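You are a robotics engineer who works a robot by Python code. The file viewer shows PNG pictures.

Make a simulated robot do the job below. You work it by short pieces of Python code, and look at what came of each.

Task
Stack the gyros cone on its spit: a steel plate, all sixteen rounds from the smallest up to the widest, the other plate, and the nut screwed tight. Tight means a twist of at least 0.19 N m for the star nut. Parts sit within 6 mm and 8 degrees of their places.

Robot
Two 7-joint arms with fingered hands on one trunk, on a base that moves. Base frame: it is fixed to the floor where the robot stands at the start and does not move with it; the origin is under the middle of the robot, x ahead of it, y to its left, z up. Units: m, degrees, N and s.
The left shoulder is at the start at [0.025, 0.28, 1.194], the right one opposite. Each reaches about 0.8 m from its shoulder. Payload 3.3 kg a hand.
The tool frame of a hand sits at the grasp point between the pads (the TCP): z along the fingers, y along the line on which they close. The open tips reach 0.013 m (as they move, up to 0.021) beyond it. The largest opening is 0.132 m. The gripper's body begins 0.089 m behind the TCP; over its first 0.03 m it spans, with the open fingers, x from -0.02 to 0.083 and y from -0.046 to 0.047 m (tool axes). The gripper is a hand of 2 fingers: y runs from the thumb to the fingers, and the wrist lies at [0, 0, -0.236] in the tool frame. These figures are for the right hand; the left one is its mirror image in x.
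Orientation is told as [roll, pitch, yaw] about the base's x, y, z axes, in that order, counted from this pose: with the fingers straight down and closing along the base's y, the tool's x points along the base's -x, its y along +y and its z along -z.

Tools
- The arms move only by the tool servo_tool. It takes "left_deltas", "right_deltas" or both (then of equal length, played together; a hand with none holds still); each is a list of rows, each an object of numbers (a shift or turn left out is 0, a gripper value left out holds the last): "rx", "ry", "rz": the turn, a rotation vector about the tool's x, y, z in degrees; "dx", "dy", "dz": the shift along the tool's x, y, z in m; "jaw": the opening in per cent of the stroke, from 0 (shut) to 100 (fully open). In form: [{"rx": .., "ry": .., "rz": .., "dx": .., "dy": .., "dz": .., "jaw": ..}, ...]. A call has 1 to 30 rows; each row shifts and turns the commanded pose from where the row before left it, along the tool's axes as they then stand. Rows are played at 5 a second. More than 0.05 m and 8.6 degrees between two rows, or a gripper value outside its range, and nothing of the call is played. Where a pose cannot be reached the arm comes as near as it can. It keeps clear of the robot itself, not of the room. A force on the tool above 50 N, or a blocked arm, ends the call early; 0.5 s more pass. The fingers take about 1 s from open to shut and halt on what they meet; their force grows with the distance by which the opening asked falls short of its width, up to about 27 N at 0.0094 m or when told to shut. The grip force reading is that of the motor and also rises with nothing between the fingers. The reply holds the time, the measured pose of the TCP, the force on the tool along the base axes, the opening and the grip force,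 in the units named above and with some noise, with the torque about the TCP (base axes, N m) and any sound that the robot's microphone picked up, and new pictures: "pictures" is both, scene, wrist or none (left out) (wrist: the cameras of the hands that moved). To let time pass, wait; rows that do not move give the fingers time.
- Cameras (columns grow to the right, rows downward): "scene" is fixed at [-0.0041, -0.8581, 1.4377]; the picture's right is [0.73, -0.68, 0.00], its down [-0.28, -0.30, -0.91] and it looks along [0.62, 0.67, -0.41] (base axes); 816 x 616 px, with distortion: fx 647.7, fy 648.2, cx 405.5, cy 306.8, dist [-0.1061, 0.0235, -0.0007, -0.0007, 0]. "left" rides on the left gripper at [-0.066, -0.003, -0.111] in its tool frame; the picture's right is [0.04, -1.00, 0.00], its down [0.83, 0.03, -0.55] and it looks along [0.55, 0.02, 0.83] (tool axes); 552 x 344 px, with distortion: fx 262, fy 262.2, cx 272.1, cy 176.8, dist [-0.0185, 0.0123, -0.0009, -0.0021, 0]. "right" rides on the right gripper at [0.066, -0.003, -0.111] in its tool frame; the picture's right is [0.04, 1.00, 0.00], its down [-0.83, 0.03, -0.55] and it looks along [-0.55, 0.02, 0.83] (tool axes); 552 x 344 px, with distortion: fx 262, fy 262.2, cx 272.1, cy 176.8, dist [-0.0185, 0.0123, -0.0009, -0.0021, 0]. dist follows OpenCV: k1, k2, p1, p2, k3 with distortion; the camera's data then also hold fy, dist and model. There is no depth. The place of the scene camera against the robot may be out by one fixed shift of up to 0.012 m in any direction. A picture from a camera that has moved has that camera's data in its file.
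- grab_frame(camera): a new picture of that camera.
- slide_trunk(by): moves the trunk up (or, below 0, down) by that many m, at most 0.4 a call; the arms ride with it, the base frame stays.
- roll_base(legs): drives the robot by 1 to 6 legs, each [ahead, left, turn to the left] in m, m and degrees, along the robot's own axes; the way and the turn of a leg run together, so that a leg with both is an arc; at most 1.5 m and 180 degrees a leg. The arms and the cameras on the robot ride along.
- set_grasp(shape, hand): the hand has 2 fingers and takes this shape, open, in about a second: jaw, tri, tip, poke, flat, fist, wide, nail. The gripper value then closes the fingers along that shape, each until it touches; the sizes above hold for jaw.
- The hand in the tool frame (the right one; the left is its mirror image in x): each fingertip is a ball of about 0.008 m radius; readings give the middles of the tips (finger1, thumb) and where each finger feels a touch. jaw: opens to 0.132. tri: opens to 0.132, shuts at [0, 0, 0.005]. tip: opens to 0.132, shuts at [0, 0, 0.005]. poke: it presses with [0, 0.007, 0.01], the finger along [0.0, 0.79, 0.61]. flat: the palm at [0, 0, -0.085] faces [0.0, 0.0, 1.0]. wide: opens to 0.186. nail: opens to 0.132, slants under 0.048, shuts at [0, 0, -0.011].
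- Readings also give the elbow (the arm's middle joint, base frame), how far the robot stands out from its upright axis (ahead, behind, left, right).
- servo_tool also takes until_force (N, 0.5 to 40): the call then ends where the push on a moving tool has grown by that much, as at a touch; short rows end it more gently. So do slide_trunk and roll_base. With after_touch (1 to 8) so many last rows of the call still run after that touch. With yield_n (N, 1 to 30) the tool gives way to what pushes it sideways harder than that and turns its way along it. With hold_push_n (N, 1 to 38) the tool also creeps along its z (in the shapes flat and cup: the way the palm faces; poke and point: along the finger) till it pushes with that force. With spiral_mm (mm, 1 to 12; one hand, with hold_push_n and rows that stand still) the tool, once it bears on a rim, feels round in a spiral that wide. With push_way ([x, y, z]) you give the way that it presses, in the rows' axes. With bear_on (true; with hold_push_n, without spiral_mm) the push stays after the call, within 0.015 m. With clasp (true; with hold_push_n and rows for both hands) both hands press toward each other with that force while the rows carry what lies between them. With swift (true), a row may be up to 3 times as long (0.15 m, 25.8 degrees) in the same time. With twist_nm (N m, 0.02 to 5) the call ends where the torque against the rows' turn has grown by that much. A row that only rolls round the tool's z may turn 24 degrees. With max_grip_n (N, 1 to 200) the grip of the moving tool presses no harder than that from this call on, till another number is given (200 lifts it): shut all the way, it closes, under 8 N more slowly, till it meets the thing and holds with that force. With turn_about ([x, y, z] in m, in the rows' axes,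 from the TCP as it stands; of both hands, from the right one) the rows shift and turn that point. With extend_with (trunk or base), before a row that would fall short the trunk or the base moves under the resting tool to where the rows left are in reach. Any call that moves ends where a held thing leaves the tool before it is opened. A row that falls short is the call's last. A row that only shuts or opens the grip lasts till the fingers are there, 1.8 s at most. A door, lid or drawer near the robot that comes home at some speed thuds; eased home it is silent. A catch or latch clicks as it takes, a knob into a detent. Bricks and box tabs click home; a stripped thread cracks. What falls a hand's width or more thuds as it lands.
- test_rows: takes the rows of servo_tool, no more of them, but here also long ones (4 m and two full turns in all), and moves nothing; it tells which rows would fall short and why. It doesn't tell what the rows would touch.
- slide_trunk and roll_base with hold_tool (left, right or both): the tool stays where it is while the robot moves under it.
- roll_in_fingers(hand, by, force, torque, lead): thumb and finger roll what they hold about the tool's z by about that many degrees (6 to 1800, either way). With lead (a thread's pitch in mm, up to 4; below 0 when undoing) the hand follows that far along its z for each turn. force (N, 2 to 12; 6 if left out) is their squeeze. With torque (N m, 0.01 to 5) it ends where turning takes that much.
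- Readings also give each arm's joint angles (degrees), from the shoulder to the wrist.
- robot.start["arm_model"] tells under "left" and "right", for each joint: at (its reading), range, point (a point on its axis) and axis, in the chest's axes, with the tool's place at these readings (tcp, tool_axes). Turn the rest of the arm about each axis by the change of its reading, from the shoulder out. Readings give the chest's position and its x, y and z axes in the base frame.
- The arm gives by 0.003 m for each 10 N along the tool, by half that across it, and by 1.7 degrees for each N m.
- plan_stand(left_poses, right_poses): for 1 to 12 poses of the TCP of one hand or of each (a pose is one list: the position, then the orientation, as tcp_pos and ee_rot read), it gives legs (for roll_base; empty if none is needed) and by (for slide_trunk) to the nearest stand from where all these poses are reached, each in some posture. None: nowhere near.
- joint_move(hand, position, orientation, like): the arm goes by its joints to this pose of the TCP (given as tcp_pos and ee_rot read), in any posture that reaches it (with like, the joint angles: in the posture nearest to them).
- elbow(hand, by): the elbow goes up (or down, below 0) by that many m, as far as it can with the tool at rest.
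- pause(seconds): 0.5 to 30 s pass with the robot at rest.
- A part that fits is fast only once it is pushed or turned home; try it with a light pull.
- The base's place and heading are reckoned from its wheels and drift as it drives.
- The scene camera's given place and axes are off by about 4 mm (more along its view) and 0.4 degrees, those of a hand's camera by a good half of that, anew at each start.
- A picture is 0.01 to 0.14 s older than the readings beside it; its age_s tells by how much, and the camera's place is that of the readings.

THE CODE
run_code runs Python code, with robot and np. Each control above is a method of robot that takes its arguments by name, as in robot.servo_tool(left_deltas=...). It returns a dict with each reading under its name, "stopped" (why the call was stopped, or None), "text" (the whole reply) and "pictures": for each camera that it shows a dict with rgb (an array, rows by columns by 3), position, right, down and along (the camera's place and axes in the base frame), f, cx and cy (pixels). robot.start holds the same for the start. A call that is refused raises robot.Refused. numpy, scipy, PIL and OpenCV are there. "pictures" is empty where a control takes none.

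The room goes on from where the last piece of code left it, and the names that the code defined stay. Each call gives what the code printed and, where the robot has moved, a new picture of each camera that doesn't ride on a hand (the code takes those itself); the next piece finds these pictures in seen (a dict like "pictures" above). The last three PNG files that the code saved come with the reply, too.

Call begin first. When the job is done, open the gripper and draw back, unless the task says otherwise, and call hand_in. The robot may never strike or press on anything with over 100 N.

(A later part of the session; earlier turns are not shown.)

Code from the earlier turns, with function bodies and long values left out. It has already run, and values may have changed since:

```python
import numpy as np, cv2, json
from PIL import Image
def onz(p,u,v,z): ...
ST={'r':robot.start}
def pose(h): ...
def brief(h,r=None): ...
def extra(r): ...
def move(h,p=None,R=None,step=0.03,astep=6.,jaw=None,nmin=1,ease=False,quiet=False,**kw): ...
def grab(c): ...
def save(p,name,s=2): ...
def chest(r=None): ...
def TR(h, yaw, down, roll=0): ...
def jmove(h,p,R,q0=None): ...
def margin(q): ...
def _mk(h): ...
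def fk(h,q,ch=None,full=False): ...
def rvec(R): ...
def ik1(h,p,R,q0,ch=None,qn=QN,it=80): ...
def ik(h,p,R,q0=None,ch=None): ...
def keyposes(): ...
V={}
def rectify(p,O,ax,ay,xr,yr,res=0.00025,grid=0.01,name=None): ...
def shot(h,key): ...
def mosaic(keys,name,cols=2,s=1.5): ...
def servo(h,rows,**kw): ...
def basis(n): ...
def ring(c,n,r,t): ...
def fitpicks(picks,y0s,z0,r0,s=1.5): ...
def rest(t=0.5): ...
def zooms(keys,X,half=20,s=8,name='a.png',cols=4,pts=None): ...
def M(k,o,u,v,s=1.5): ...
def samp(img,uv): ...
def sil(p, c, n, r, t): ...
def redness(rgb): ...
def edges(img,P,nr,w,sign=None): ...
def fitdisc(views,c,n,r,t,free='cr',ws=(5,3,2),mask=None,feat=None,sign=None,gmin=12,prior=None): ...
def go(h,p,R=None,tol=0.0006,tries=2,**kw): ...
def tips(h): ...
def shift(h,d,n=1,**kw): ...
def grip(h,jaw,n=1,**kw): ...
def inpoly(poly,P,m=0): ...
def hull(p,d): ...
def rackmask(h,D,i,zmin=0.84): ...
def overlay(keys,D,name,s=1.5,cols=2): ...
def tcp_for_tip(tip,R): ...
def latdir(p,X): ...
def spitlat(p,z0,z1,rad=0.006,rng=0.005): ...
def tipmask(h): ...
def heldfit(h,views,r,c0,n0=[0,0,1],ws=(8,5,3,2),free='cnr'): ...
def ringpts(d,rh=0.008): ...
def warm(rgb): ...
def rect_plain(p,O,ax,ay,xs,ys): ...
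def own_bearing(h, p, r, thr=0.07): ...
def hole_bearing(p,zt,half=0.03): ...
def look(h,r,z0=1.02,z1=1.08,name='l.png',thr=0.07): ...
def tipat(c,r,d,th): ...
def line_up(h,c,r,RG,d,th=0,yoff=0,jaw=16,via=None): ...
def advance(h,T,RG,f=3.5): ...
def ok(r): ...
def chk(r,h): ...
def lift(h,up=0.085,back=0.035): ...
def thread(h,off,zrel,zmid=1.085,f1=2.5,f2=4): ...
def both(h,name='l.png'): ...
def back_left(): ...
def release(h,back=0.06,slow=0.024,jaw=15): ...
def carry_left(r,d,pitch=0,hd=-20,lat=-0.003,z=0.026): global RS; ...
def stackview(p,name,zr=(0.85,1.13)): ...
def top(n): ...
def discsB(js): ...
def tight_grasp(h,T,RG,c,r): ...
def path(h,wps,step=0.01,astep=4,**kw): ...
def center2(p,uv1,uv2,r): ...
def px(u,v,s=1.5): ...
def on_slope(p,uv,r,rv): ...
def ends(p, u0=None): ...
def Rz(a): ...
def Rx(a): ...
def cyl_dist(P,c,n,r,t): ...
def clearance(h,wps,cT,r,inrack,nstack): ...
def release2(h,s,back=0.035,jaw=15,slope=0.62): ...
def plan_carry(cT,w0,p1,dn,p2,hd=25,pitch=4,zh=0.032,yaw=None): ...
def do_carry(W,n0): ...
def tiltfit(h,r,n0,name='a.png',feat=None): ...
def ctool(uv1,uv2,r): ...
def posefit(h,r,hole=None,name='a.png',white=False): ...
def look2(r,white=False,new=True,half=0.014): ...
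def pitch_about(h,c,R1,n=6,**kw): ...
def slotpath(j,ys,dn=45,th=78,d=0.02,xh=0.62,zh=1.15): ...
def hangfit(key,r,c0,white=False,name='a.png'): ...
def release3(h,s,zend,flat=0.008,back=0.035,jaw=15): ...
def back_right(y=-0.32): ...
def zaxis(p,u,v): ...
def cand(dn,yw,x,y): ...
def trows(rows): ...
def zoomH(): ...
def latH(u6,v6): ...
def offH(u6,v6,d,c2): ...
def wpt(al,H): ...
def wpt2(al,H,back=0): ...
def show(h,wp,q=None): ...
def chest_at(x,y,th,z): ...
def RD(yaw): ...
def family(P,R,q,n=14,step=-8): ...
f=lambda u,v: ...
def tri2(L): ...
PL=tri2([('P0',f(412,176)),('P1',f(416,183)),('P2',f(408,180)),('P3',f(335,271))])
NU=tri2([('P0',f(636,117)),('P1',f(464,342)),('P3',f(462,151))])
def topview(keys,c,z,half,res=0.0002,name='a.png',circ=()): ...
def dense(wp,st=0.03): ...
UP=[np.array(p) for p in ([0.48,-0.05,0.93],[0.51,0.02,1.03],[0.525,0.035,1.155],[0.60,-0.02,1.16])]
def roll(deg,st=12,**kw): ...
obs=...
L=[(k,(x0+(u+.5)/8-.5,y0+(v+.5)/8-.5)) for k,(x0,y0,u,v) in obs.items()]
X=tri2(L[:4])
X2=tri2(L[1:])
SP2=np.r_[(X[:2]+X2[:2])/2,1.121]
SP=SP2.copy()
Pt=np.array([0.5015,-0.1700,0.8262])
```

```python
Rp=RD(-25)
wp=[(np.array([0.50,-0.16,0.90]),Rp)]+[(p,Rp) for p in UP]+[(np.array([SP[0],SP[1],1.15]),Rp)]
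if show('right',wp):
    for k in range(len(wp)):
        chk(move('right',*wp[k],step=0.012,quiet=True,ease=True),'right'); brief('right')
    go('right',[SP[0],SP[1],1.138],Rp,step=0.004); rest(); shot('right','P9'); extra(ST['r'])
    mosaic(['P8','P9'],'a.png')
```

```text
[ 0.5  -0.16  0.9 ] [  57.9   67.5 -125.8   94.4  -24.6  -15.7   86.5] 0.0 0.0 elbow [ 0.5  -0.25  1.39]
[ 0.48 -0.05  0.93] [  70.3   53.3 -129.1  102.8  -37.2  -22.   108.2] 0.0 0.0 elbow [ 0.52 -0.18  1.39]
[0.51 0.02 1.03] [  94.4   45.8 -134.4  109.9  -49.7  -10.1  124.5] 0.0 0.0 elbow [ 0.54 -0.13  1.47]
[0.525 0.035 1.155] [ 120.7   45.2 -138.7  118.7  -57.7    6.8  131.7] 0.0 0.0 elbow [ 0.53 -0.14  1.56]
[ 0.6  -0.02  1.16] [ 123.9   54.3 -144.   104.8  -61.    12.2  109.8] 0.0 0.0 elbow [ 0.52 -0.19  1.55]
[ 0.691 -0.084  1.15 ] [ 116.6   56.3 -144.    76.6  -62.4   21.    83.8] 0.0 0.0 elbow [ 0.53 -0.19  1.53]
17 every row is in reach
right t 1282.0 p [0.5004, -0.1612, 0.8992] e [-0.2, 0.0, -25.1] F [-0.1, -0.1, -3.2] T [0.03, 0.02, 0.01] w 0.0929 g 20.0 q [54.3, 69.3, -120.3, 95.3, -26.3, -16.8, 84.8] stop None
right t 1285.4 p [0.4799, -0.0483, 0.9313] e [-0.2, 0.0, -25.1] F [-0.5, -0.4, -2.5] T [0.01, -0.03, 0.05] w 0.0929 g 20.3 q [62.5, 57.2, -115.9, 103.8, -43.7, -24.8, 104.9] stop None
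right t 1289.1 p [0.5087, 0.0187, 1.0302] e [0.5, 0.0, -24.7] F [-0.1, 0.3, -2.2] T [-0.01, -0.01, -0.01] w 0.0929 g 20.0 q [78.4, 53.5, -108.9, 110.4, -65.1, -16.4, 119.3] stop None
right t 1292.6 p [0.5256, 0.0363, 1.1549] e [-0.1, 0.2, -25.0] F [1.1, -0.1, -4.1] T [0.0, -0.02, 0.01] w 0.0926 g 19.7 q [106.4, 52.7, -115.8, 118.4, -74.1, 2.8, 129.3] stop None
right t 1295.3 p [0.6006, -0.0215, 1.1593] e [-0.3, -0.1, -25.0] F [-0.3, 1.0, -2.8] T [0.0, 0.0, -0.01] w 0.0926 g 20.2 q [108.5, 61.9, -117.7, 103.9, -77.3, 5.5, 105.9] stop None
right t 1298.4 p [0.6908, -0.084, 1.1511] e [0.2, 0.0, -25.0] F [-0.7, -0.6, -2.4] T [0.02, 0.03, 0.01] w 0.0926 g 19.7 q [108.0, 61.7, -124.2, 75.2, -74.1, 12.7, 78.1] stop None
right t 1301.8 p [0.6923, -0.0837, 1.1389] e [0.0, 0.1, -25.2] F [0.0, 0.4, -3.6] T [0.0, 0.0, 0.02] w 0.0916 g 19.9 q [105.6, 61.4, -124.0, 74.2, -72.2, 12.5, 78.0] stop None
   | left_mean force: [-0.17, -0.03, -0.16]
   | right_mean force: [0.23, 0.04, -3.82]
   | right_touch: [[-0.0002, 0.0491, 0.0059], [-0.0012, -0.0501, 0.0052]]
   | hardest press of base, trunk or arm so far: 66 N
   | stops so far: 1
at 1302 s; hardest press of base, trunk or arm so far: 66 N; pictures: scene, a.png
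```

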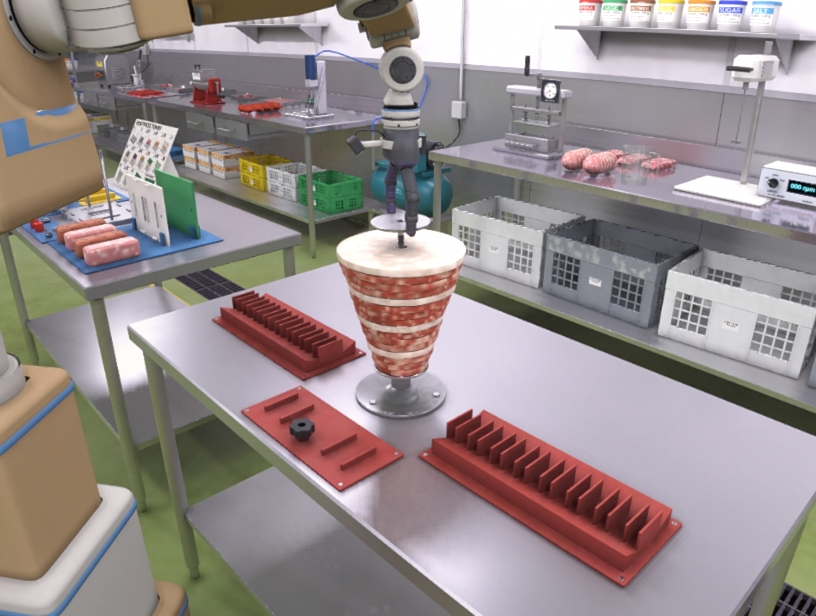

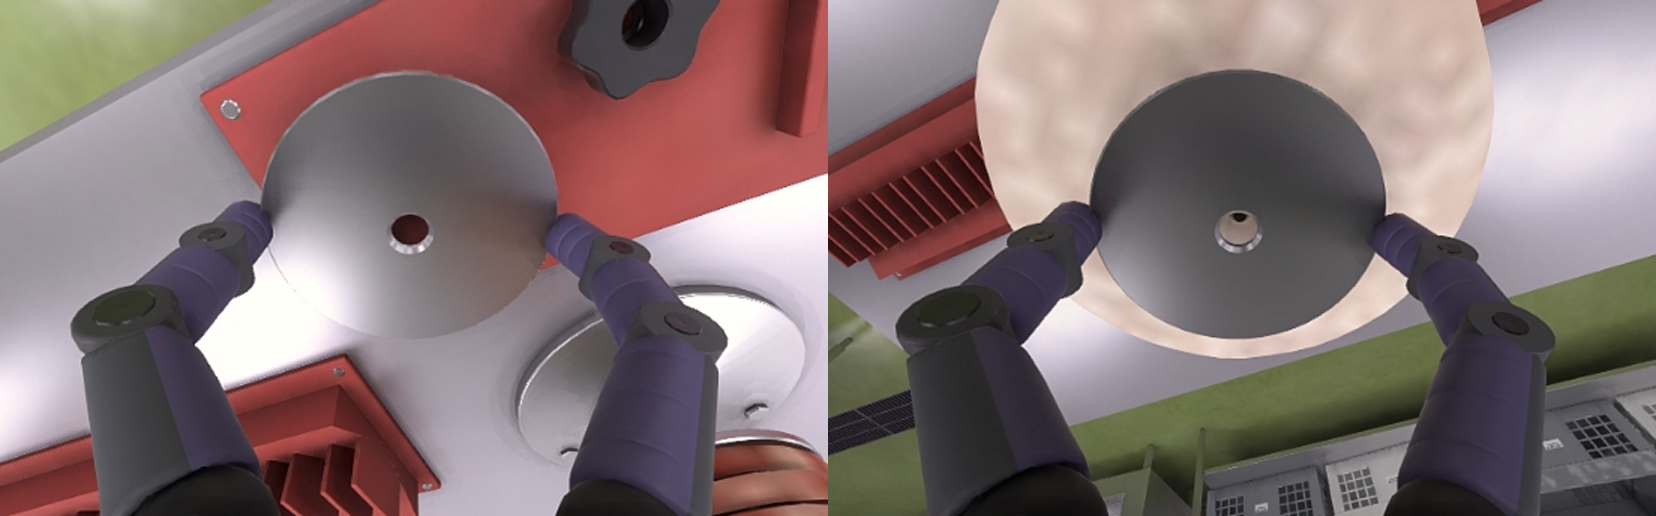

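```python
def zoomc(k,name='a.png',x0=250,y0=125,w=48,h=52,s=12):
    im=cv2.resize(V[k]['rgb'][y0:y0+h,x0:x0+w],None,fx=s,fy=s,interpolation=cv2.INTER_CUBIC)
    Image.fromarray(np.clip((im/255.)**0.75*255,0,255).astype(np.uint8)).save(name)
def zc(u,v,x0=250,y0=125,s=12): return x0+(u+.5)/s-.5,y0+(v+.5)/s-.5
p,R=pose('right')
tp=onz(V['P9'],*f(411,216),1.120); ho=onz(V['P9'],*f(410.5,231),p[2]-0.003); print(tp.round(4),ho.round(4),((ho-tp)*1e3).round(1))
go('right',np.r_[p[:2]-(ho-tp)[:2],1.129],Rp,step=0.003,tol=0.0007,tries=1); rest(); shot('right','P9'); zoomc('P9')
```

```text
[ 0.6886 -0.0814  1.12  ] [ 0.6862 -0.0807  1.1359] [-2.4  0.7 15.9]
right t 1305.0 p [0.6957, -0.0841, 1.1284] e [-0.1, -0.1, -25.1] F [1.1, 0.1, -2.7] T [-0.03, -0.03, 0.02] w 0.0919 g 20.0 q [103.5, 60.1, -124.1, 71.9, -70.7, 12.9, 77.5] stop None
at 1305 s; hardest press of base, trunk or arm so far: 66 N; pictures: scene, a.png
```

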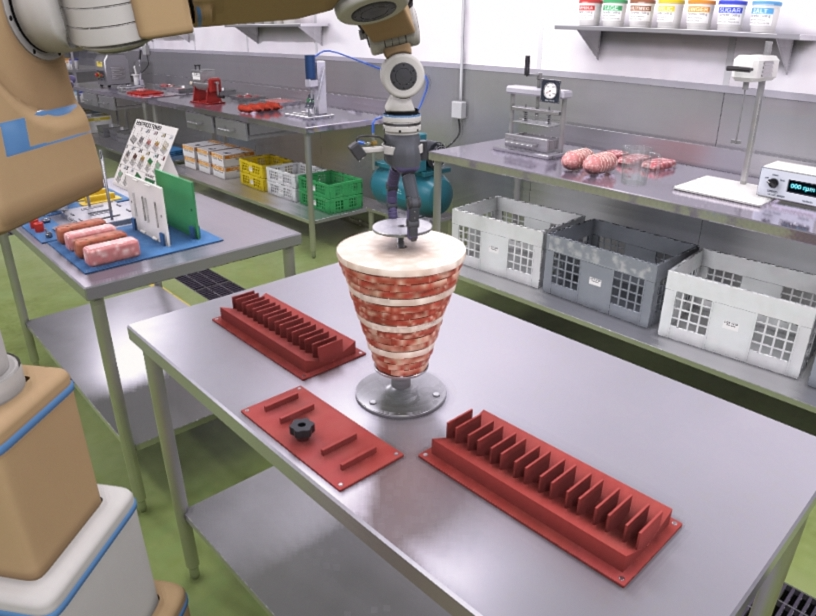

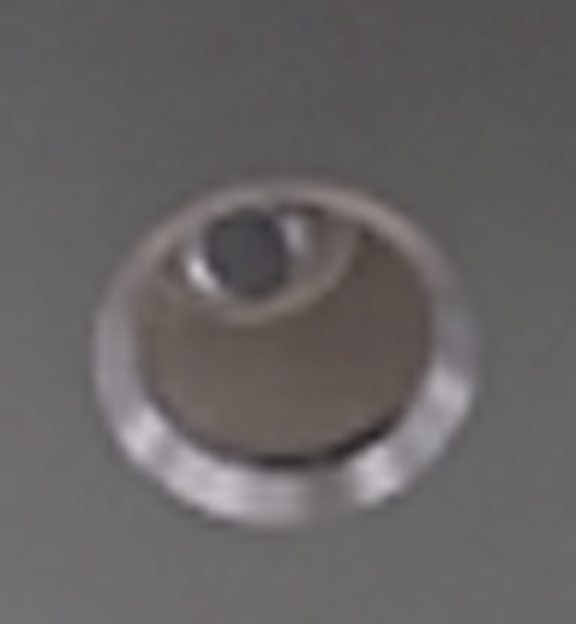

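```python
p,R=pose('right')
tp=onz(V['P9'],*zc(247,252),1.120); ho=onz(V['P9'],*zc(287,352),p[2]-0.003); print(tp.round(4),ho.round(4),((ho-tp)*1e3).round(1))
XY=p[:2]-(ho-tp)[:2]; print(XY)
go('right',np.r_[XY,1.127],Rp,step=0.002,tol=0.0007,tries=1)
rr=move('right',np.r_[XY,1.120],Rp,step=0.001,until_force=3); rest(); shot('right','P9'); zoomc('P9')
```

```text
[ 0.6902 -0.0809  1.12  ] [ 0.6925 -0.0801  1.1254] [2.4 0.8 5.4]
[ 0.6934 -0.0849]
right t 1307.1 p [0.6917, -0.0867, 1.1259] e [0.4, 0.3, -25.1] F [0.4, -0.4, -3.7] T [-0.02, -0.02, 0.01] w 0.0919 g 19.6 q [103.5, 61.4, -123.8, 73.2, -70.3, 12.6, 77.5] stop None
right t 1308.7 p [0.6928, -0.083, 1.1217] e [-0.4, 0.4, -25.1] F [-1.0, -0.7, -2.7] T [0.04, 0.05, 0.0] w 0.0919 g 19.9 q [102.1, 59.9, -123.9, 71.4, -69.7, 13.1, 77.4] stop None
   | right_touch: [[0.0004, 0.0488, 0.0061], [-0.0012, -0.0495, 0.0051]]
   | right joints allow a turn about the tool's z of: [100.0, -250.0]
   | hardest press of base, trunk or arm so far: 66 N
   | stops so far: 1
at 1309 s; hardest press of base, trunk or arm so far: 66 N; pictures: scene, a.png
```

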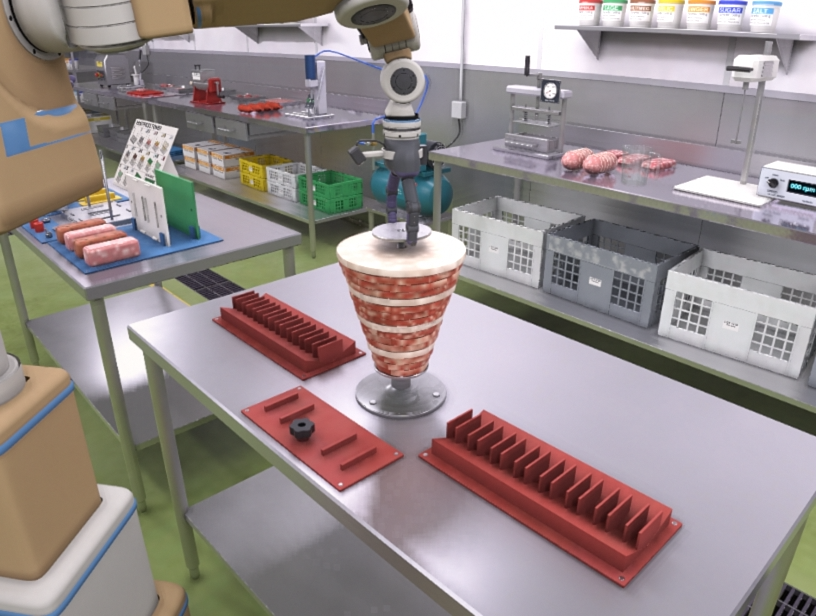

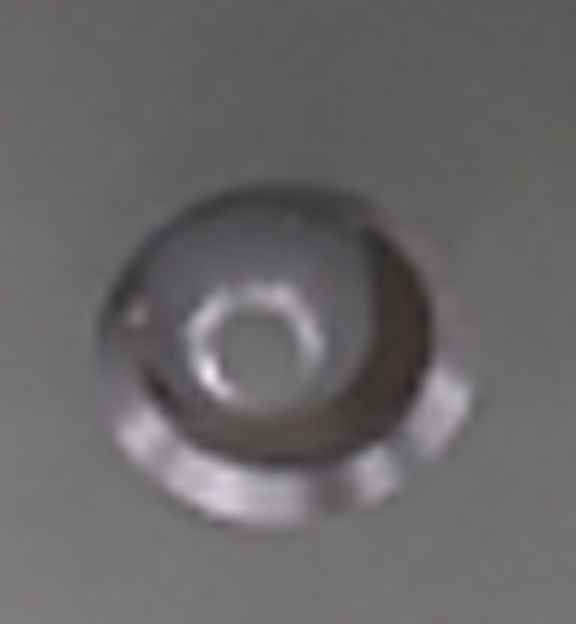

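```python
XY=np.array([0.6923,-0.0847])
rr=path('right',[(np.r_[XY,1.118],Rp),(np.r_[XY,1.101],Rp)],step=0.0012,until_force=5); brief('right'); extra(rr); print(tips('right')); rest(); shot('right','P9'); zoomc('P9',y0=125,h=70,s=9)
```

```text
right t 1313.4 p [0.6929, -0.0833, 1.1021] e [0.4, -0.4, -24.6] F [0.4, 1.0, 1.2] T [0.2, -0.11, -0.03] w 0.0919 g 19.8 q [98.8, 60.6, -123.4, 72.2, -66.0, 11.4, 77.7] stop None
   | right_touch: [[0.0007, 0.0499, 0.0079], [-0.0002, -0.0505, 0.0047]]
   | right joints allow a turn about the tool's z of: [100.0, -250.0]
   | hardest press of base, trunk or arm so far: 66 N
   | stops so far: 1
[[ 0.7148 -0.0339  1.0959]
 [ 0.6706 -0.1338  1.0972]]
at 1314 s; hardest press of base, trunk or arm so far: 66 N; pictures: scene, a.png
```

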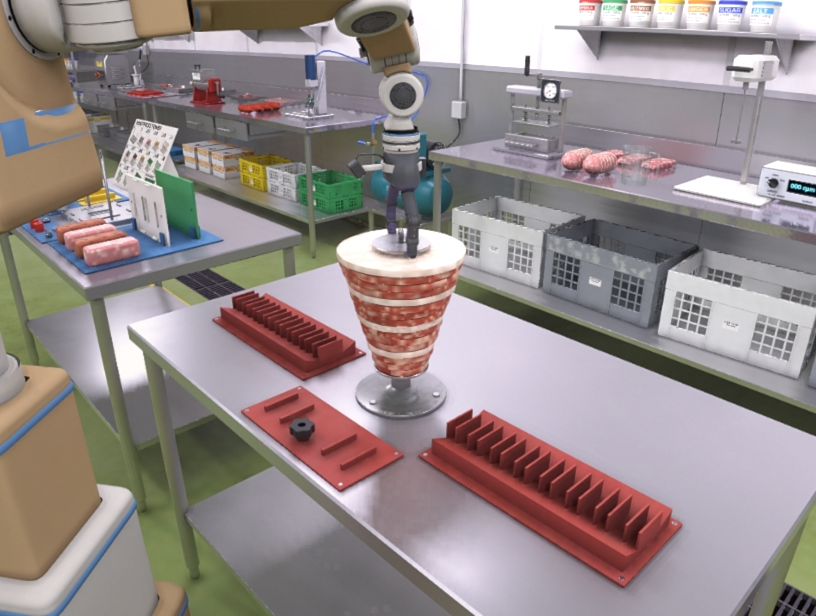

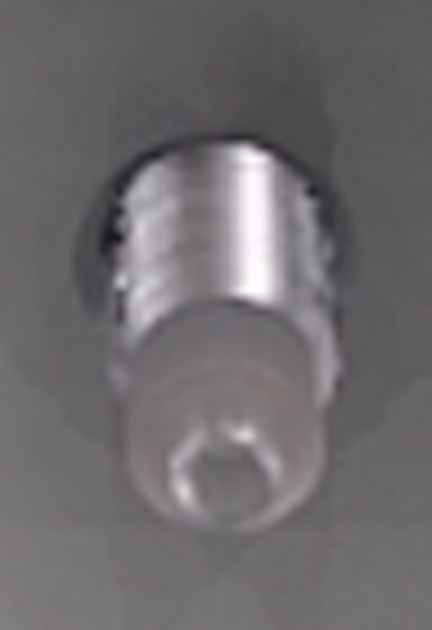

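```python
shift('right',[0,0,0.0015],1)
grip('right',82,4); shift('right',[0,0,0.03],6); grip('right',100,2); rest(); shot('right','P9'); shot('left','B2'); mosaic(['P9','B2'],'a.png')
```

```text
right t 1316.3 p [0.6926, -0.0838, 1.1019] e [0.0, -0.4, -24.7] F [-0.1, 0.5, 0.0] T [0.01, -0.01, 0.0] w 0.1028 g 0.1 q [98.9, 60.4, -123.4, 71.9, -66.4, 11.5, 77.7] stop None
   | left_mean force: [-0.15, 0.06, -0.07]
   | right_mean force: [-0.3, -0.05, 1.0]
   | right joints allow a turn about the tool's z of: [100.0, -250.0]
   | hardest press of base, trunk or arm so far: 66 N
   | stops so far: 1
right t 1319.0 p [0.6928, -0.0851, 1.1299] e [-0.1, -0.4, -24.7] F [-1.0, -0.3, 0.1] T [0.0, 0.02, -0.03] w 0.1321 g 0.1 q [103.6, 61.5, -122.4, 73.7, -71.8, 11.4, 77.2] stop None
   | left_mean force: [-0.18, 0.21, -0.11]
   | right_mean force: [-0.24, 0.14, 0.0]
   | right joints allow a turn about the tool's z of: [100.0, -250.0]
   | hardest press of base, trunk or arm so far: 66 N
   | stops so far: 1
at 1320 s; hardest press of base, trunk or arm so far: 66 N; pictures: scene, a.png
```

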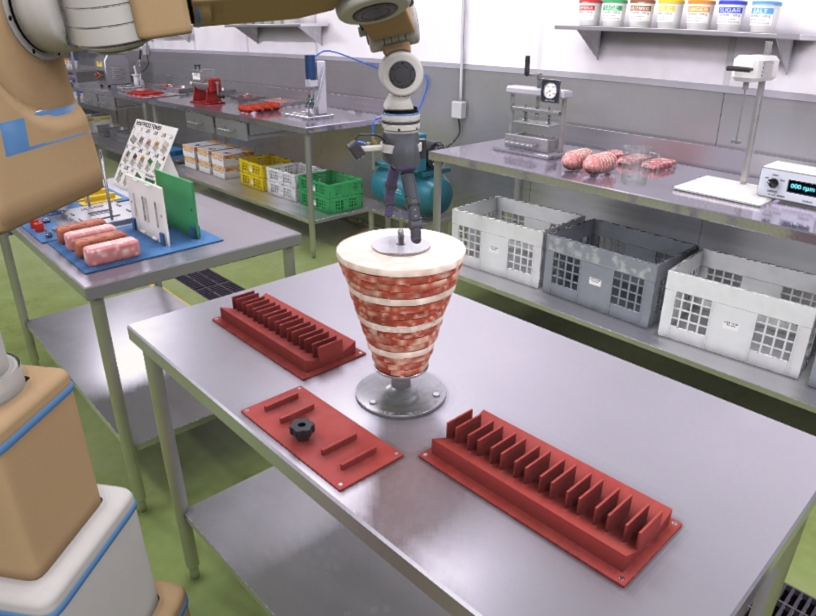

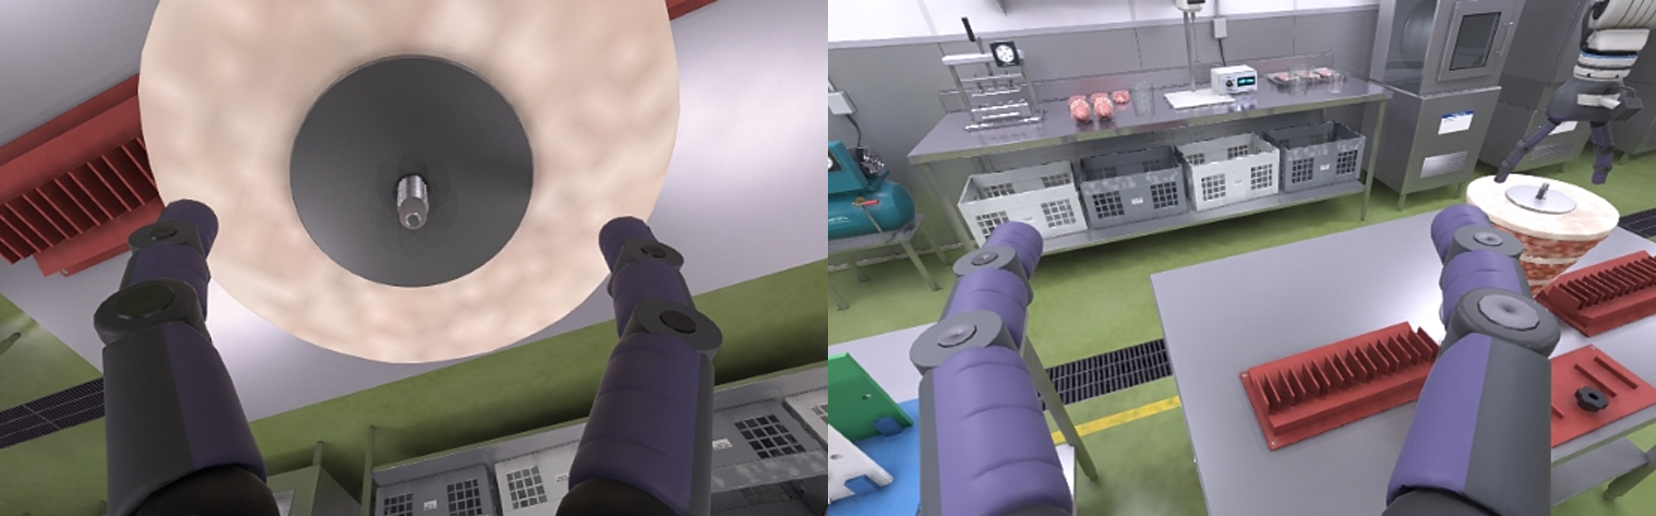

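```python
Rn=RD(-30)
go('right',[0.6925,-0.0845,1.14],Rn,step=0.006); rest(); shot('right','N0')
chk(move('right',[SP[0],SP[1],1.16],Rn,step=0.015,quiet=True,jaw=45),'right')
for p in UP[::-1]: chk(move('right',p,Rn,step=0.018,quiet=True),'right')
brief('right')
go('right',[NU[0],NU[1],0.858],Rn,step=0.012); rest(); shot('right','N1'); print(tips('right'))
zoomc('N0','b.png',y0=115); topview(['N1'],NU,NU[2],0.045,0.000125,'c.png',(0.021,0.007)); mosaic(['N0','N1'],'a.png')
```

```text
right t 1322.5 p [0.6905, -0.0843, 1.1387] e [0.1, 0.1, -29.9] F [-0.1, -0.3, 0.0] T [-0.02, 0.0, 0.01] w 0.1321 g 0.1 q [104.1, 61.7, -120.9, 73.6, -73.8, 11.5, 82.0] stop None
right t 1332.0 p [0.4802, -0.0509, 0.931] e [-0.3, 0.0, -29.9] F [-0.1, -0.9, -1.1] T [0.0, 0.0, -0.02] w 0.0593 g 0.0 q [67.5, 55.7, -123.8, 104.0, -40.2, -23.4, 111.7] stop None
right t 1335.7 p [0.4691, -0.0838, 0.8576] e [0.0, -0.4, -29.9] F [0.6, 0.6, 0.2] T [-0.01, 0.01, 0.03] w 0.0593 g 0.0 q [52.0, 52.1, -122.0, 89.6, -26.2, -22.3, 101.5] stop None
[[ 0.4879 -0.0517  0.8523]
 [ 0.4498 -0.1178  0.8525]]
at 1336 s; hardest press of base, trunk or arm so far: 66 N; pictures: scene, b.png, c.png, a.png
```

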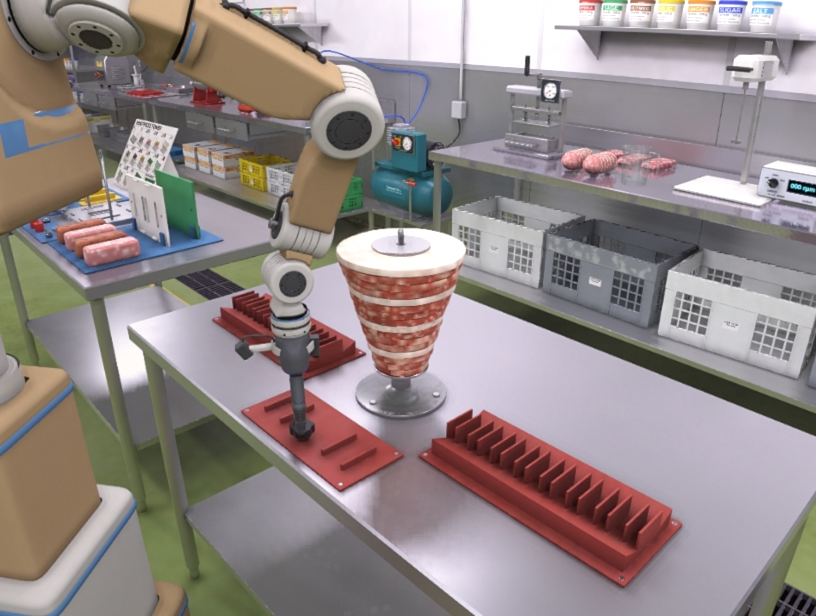

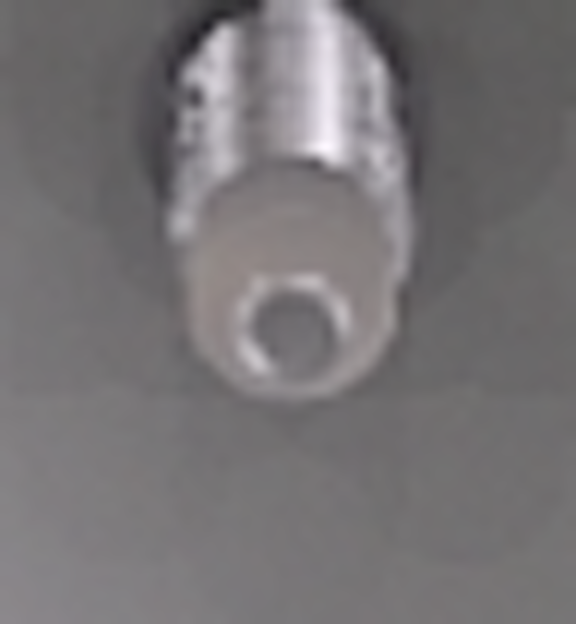

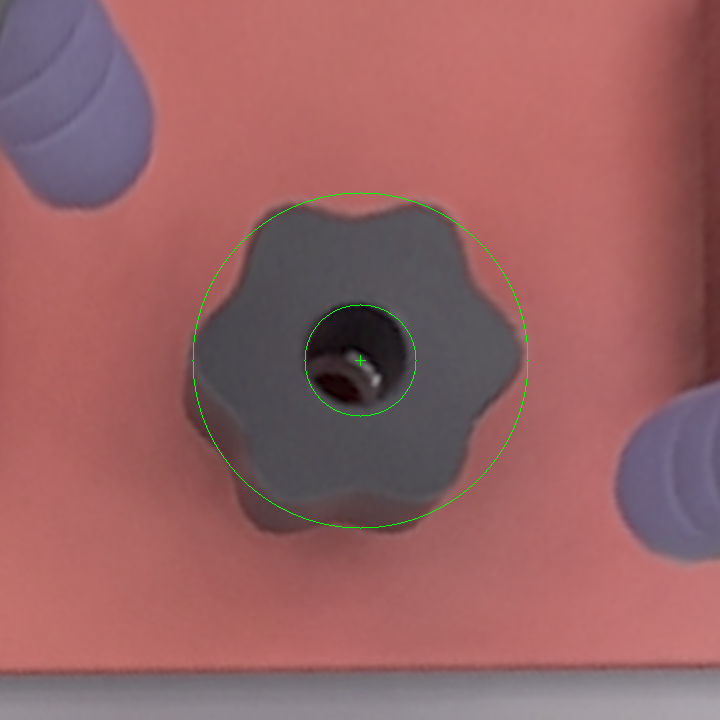

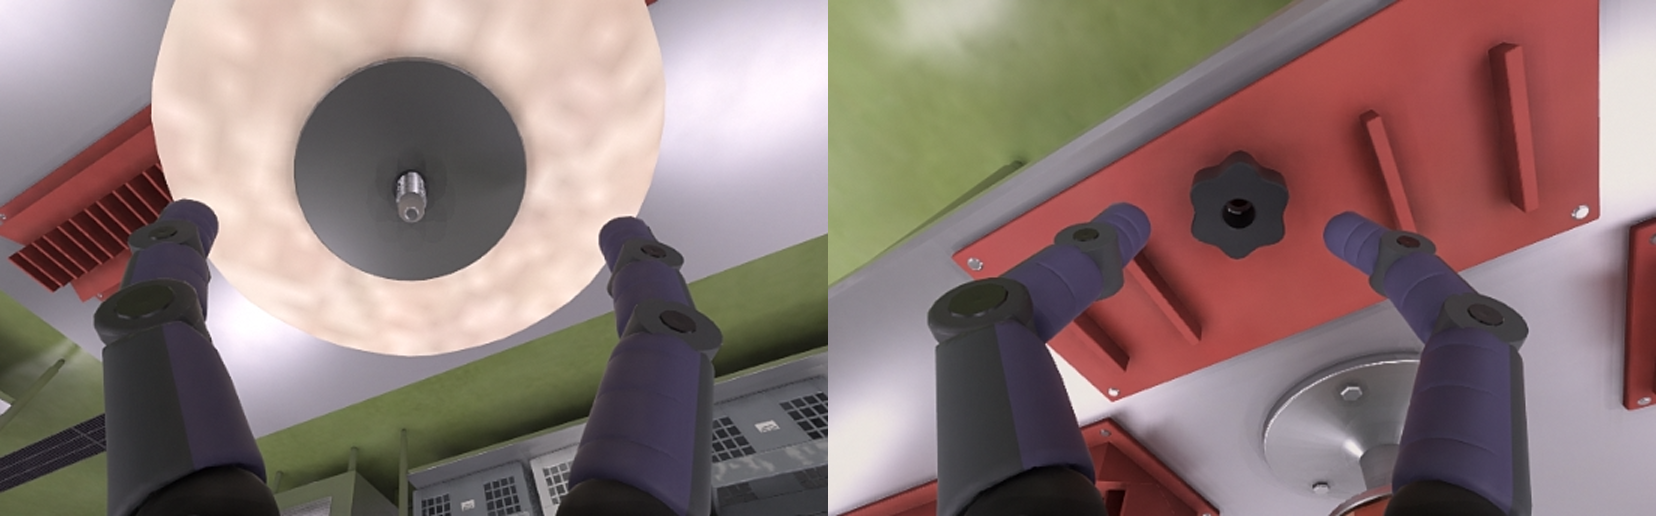

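```python
Nt=np.array([0.4700,-0.0834,0.8325])
servo('right',[dict(jaw=36),dict(),dict()])
rr=move('right',Nt,Rn,step=0.003,until_force=4); rest(); go('right',Nt,Rn,tol=0.0006,tries=2); print(tips('right')); shot('right','N2')
grip('right',27,3,max_grip_n=8); grip('right',5,5,max_grip_n=20); print(tips('right'))
rr=shift('right',[0,0,0.03],6,until_force=8); rest(); brief('right'); extra(ST['r']); shot('right','N3'); mosaic(['N2','N3'],'a.png')
S=grab('scene'); Image.fromarray(cv2.resize(np.clip((S['rgb'][370:450,250:360]/255.)**0.6*255,0,255).astype(np.uint8),None,fx=9,fy=9,interpolation=cv2.INTER_CUBIC)).save('b.png')
```

```text
right t 1339.6 p [0.4705, -0.0833, 0.8334] e [0.0, 0.1, -29.9] F [0.6, 0.3, -0.7] T [-0.03, -0.01, -0.01] w 0.0466 g 0.0 q [48.4, 48.6, -121.4, 82.0, -23.3, -18.6, 100.0] stop None
   | right joints allow a turn about the tool's z of: [250.0, -280.0]
   | hardest press of base, trunk or arm so far: 66 N
   | stops so far: 1
right t 1342.8 p [0.47, -0.0828, 0.8324] e [0.0, -0.1, -30.0] F [0.4, 0.1, -0.5] T [-0.01, 0.0, 0.0] w 0.0466 g 0.1 q [48.3, 48.4, -121.3, 82.2, -23.7, -19.4, 100.3] stop None
[[ 0.4865 -0.0559  0.8269]
 [ 0.4544 -0.1106  0.8276]]
right t 1343.7 p [0.4699, -0.0829, 0.8324] e [0.0, -0.2, -30.0] F [-0.7, 0.7, 0.8] T [-0.03, -0.01, 0.01] w 0.0349 g 0.1 q [48.3, 48.4, -121.3, 82.2, -23.7, -19.4, 100.3] stop None
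   | left_mean force: [-0.08, -0.03, -0.07]
   | right_mean force: [0.05, 0.18, 0.04]
   | right joints allow a turn about the tool's z of: [250.0, -280.0]
   | hardest press of base, trunk or arm so far: 66 N
   | stops so far: 1
right t 1345.1 p [0.47, -0.083, 0.8323] e [0.0, -0.2, -30.0] F [-0.3, -0.3, 0.5] T [0.02, 0.01, 0.01] w 0.0317 g 20.1 q [48.3, 48.4, -121.3, 82.1, -23.7, -19.4, 100.3] stop None
   | left_mean force: [0.03, -0.18, -0.1]
   | right_mean force: [-0.22, -0.21, 0.67]
   | right_touch: [[-0.0001, 0.0188, 0.0053], [-0.0006, -0.0181, 0.0038]]
   | right joints allow a turn about the tool's z of: [250.0, -280.0]
   | hardest press of base, trunk or arm so far: 66 N
   | stops so far: 1
[[ 0.4815 -0.0632  0.8279]
 [ 0.4582 -0.1035  0.8278]]
right t 1347.3 p [0.4716, -0.082, 0.8634] e [-0.2, -0.3, -29.9] F [0.3, 0.4, 0.3] T [0.05, 0.0, 0.01] w 0.0317 g 20.2 q [52.2, 53.3, -120.3, 90.7, -28.0, -22.5, 101.1] stop None
   | left_mean force: [0.03, 0.18, 0.02]
   | right_mean force: [-0.1, 0.07, -0.27]
   | right_touch: [[-0.0004, 0.0189, 0.0049], [-0.0005, -0.0185, 0.0036]]
   | hardest press of base, trunk or arm so far: 66 N
   | stops so far: 1
at 1347 s; hardest press of base, trunk or arm so far: 66 N; pictures: scene, a.png, b.png
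```

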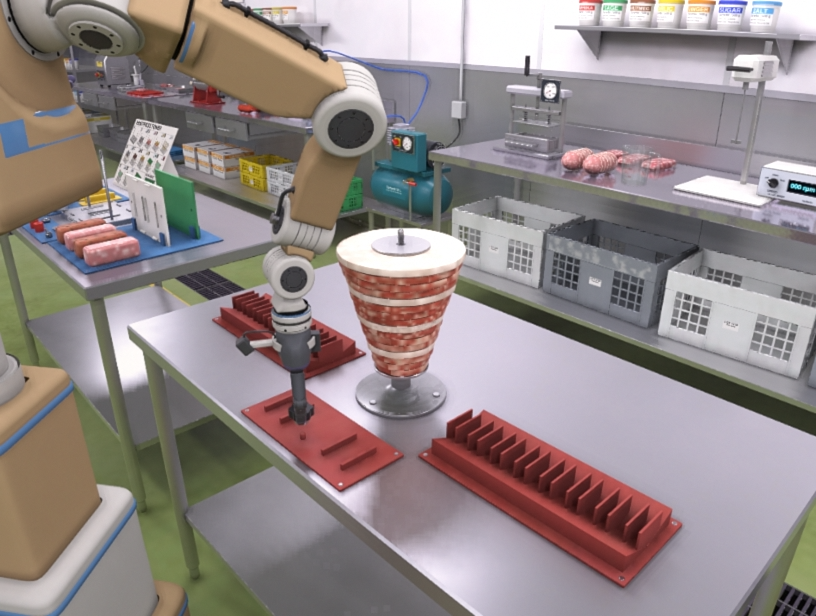

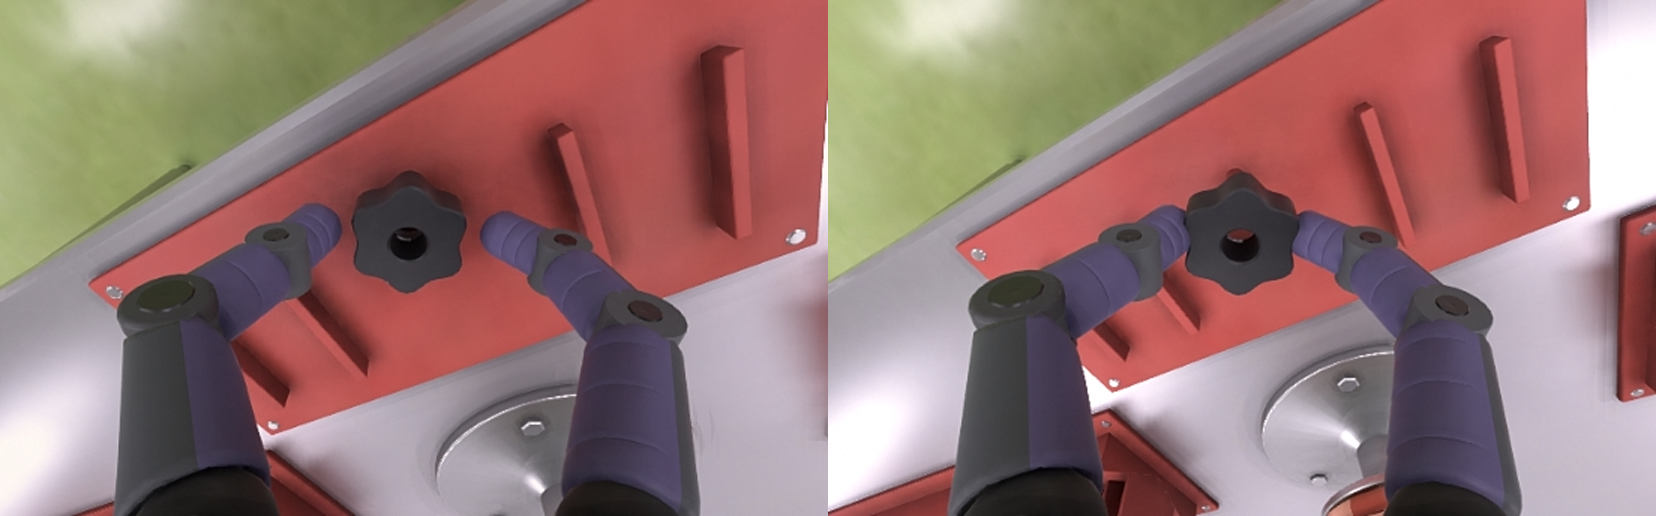

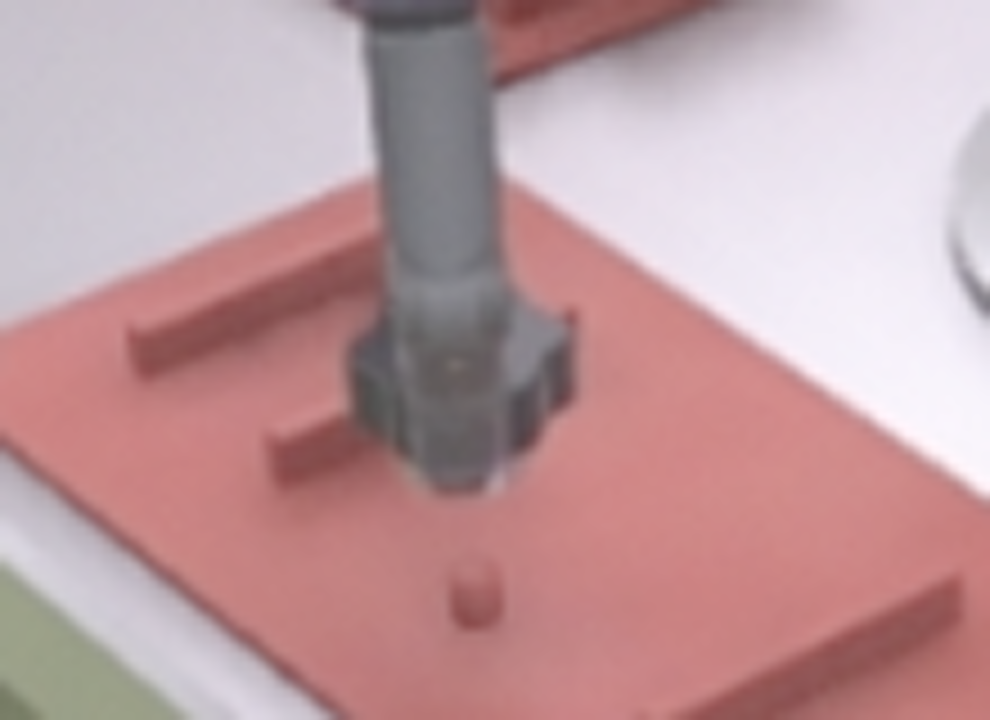

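```python
ims=[]
for k in ('N2','N3'):
    im=cv2.resize(V[k]['rgb'][105:205,225:325],None,fx=8,fy=8,interpolation=cv2.INTER_CUBIC); ims.append(np.clip((im/255.)**0.55*255,0,255).astype(np.uint8))
Image.fromarray(np.hstack(ims)).save('a.png')
```

```text
at 1347 s; hardest press of base, trunk or arm so far: 66 N; pictures: a.png
```

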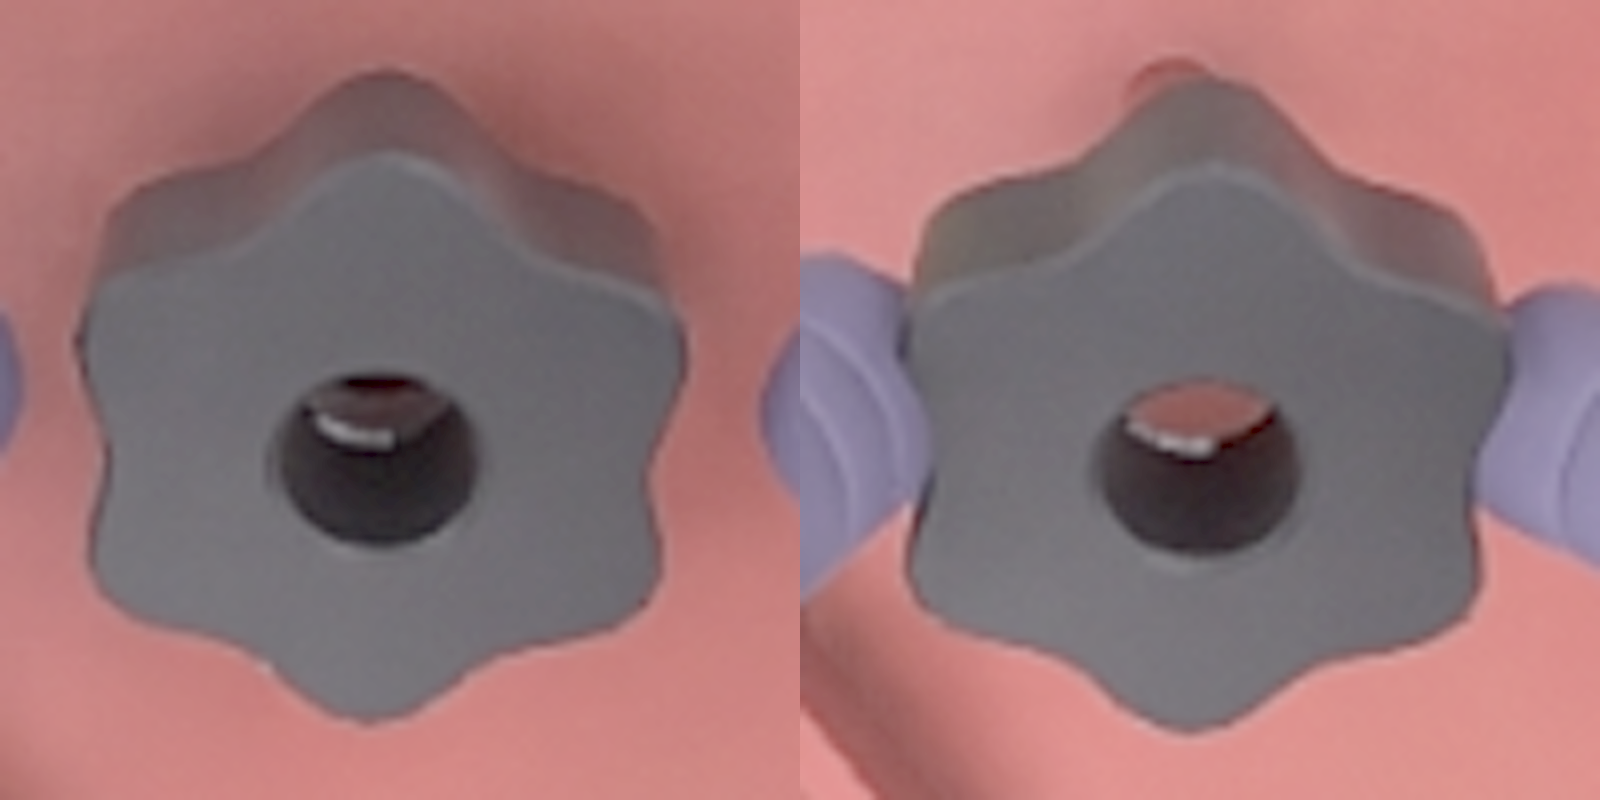

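```python
for i in range(5):
    o=robot.grab_frame(camera='right'); pc=o['pictures']['right']
    print(o.get('right_tcp_pos'),o.get('right_ee_rot'),np.round(pc['position'],4),np.round(pc['along'],4))
rest(); print(pose('right')[0])
```

```text
None None [ 0.4116 -0.0519  0.9731] [ 0.4935 -0.2594 -0.8302]
None None [ 0.4116 -0.0519  0.9731] [ 0.4935 -0.2594 -0.8302]
None None [ 0.4116 -0.0519  0.9731] [ 0.4935 -0.2594 -0.8302]
None None [ 0.4116 -0.0519  0.9731] [ 0.4935 -0.2594 -0.8302]
None None [ 0.4116 -0.0519  0.9731] [ 0.4935 -0.2594 -0.8302]
[ 0.4715 -0.0819  0.8633]
at 1348 s; hardest press of base, trunk or arm so far: 66 N; pictures: scene
```

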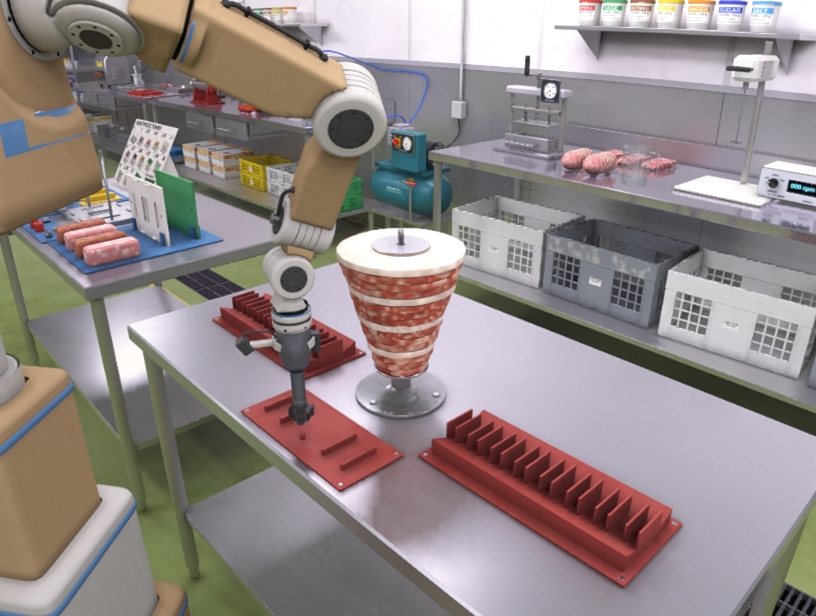

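```python
for k in ('P0','P1','P2','P3','S0','S1','S2','S3','S4','P6','P7','P8','P9','N0','N1','N2','N3'):
    v=V[k]; p,R=v['tcp']; print(k,(R.T@(np.array(v['position'])-p)*1e3).round(1),(R.T@np.array(v['along'])).round(4),(R.T@np.array(v['right'])).round(4))
```

```text
P0 [  66.9   -3.4 -111.6] [-0.5544  0.0229  0.8319] [0.0417 0.9992 0.0002]
P1 [  66.2   -2.4 -111.4] [-0.5527  0.0227  0.8332] [ 0.0407  0.9992 -0.0003]
P2 [  65.8   -3.2 -111.1] [-0.5552  0.0219  0.8314] [0.0417 0.9992 0.0014]
P3 [  67.9   -2.4 -112.5] [-0.553   0.0228  0.8329] [0.0421 0.9991 0.0005]
S0 [  67.7   -2.5 -109.9] [-0.5518  0.0235  0.8337] [ 0.0407  0.9991 -0.0012]
S1 [  65.9    0.2 -111.4] [-0.5521  0.0223  0.8335] [0.0407 0.9991 0.0002]
S2 [  66.3   -3.  -111.5] [-0.5516  0.0254  0.8336] [ 0.0436  0.9991 -0.0015]
S3 [  66.6   -3.2 -112. ] [-0.5524  0.0193  0.8333] [0.039  0.9992 0.0026]
S4 [  67.2   -2.8 -111.2] [-0.5521  0.0231  0.8334] [0.043  0.9991 0.0008]
P6 [  66.2   -5.5 -111.9] [-0.5521  0.0249  0.8334] [ 0.043   0.9991 -0.0013]
P7 [  66.4   -3.1 -110.5] [-0.5526  0.0234  0.8331] [ 0.0415  0.9991 -0.0004]
P8 [  66.1   -5.  -110.9] [-0.5513  0.0238  0.834 ] [ 0.0423  0.9991 -0.0006]
P9 [  68.    -3.2 -112.4] [-0.5512  0.0256  0.834 ] [ 0.0422  0.9991 -0.0026]
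N0 [  65.5   -2.  -111.8] [-0.5525  0.0234  0.8332] [0.0438 0.999  0.0011]
N1 [  67.4   -2.5 -110.5] [-0.5526  0.023   0.8331] [0.0428 0.9992 0.0008]
N2 [  67.2   -3.2 -111.4] [-0.5534  0.0224  0.8327] [0.0439 0.999  0.0024]
N3 [  66.4   -4.2 -110. ] [-0.5528  0.024   0.833 ] [ 0.0402  0.9993 -0.0023]
at 1348 s; hardest press of base, trunk or arm so far: 66 N; pictures: none, as the robot has not moved
```

```python
XY=np.array([0.6915,-0.0842])
UP2=[np.array(p) for p in ([0.48,-0.05,0.93],[0.51,0.02,1.03],[0.525,0.035,1.16],[0.60,-0.02,1.17])]
wp=[(p,Rn) for p in UP2]+[(np.r_[XY,1.165],Rn)]
if show('right',wp):
    for k in range(len(wp)):
        chk(move('right',*wp[k],step=0.014,quiet=True,ease=True),'right'); brief('right')
    chk(roll(-220),'right'); rest(); brief('right'); extra(ST['r']); shot('right','N4')
    S=grab('scene'); Image.fromarray(cv2.resize(np.clip((S['rgb'][180:265,350:455]/255.)**0.8*255,0,255).astype(np.uint8),None,fx=9,fy=9,interpolation=cv2.INTER_CUBIC)).save('b.png')
    mosaic(['N3','N4'],'a.png')
```

```text
[ 0.48 -0.05  0.93] [  68.2   54.6 -125.5  102.9  -38.9  -22.7  112. ] 0.0 0.0 elbow [ 0.52 -0.18  1.39]
[0.51 0.02 1.03] [  92.6   47.3 -131.   110.   -52.1  -10.8  128.7] 0.0 0.0 elbow [ 0.54 -0.13  1.46]
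[0.525 0.035 1.16 ] [ 119.9   46.9 -135.4  119.1  -60.9    7.   136.3] 0.0 0.0 elbow [ 0.53 -0.14  1.56]
[ 0.6  -0.02  1.17] [ 124.4   55.7 -141.   105.2  -64.5   12.4  114.2] 0.0 0.0 elbow [ 0.52 -0.19  1.55]
[ 0.692 -0.084  1.165] [ 118.4   57.  -142.3   76.5  -66.    21.    87.3] 0.0 0.0 elbow [ 0.53 -0.19  1.53]
14 every row is in reach
right t 1349.8 p [0.4799, -0.0514, 0.9311] e [0.1, 0.2, -30.0] F [-0.3, -0.2, -0.1] T [-0.04, -0.01, -0.01] w 0.0317 g 19.9 q [63.0, 57.4, -117.5, 103.5, -42.1, -24.4, 109.2] stop None
right t 1352.8 p [0.51, 0.021, 1.0291] e [0.0, 0.2, -30.0] F [0.7, 0.7, -0.8] T [-0.02, 0.0, -0.02] w 0.0317 g 20.1 q [80.5, 52.8, -111.4, 109.8, -64.0, -14.9, 124.9] stop None
right t 1356.0 p [0.5249, 0.0333, 1.159] e [-0.1, -0.2, -30.5] F [0.8, 0.5, -1.9] T [-0.01, -0.01, 0.0] w 0.0314 g 20.1 q [108.7, 52.6, -117.4, 119.3, -73.9, 3.5, 135.4] stop None
right t 1358.3 p [0.6017, -0.0186, 1.1708] e [-0.1, 0.0, -29.9] F [0.4, -1.3, -0.4] T [0.03, -0.05, 0.02] w 0.0314 g 20.2 q [111.6, 61.5, -119.2, 104.0, -77.9, 7.3, 110.9] stop None
right t 1361.0 p [0.6919, -0.0848, 1.1654] e [-0.1, 0.0, -29.9] F [0.0, -0.8, -0.2] T [-0.01, -0.02, -0.04] w 0.0314 g 20.2 q [111.9, 61.0, -126.9, 75.0, -75.7, 14.4, 82.7] stop None
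right t 1365.8 p [0.6915, -0.0851, 1.1633] e [-0.1, -0.3, -170.0] F [-0.3, 0.3, -0.2] T [0.01, -0.02, -0.01] w 0.0314 g 20.2 q [115.9, 59.6, -135.3, 76.4, -70.7, 17.8, -135.0] stop None
   | left_mean force: [-0.51, -0.08, 0.07]
   | right_mean force: [0.0, -0.23, -0.18]
   | right_touch: [[0.0008, 0.0172, 0.005], [-0.0001, -0.0183, 0.0044]]
   | hardest press of base, trunk or arm so far: 66 N
   | stops so far: 1
at 1366 s; hardest press of base, trunk or arm so far: 66 N; pictures: scene, b.png, a.png
```

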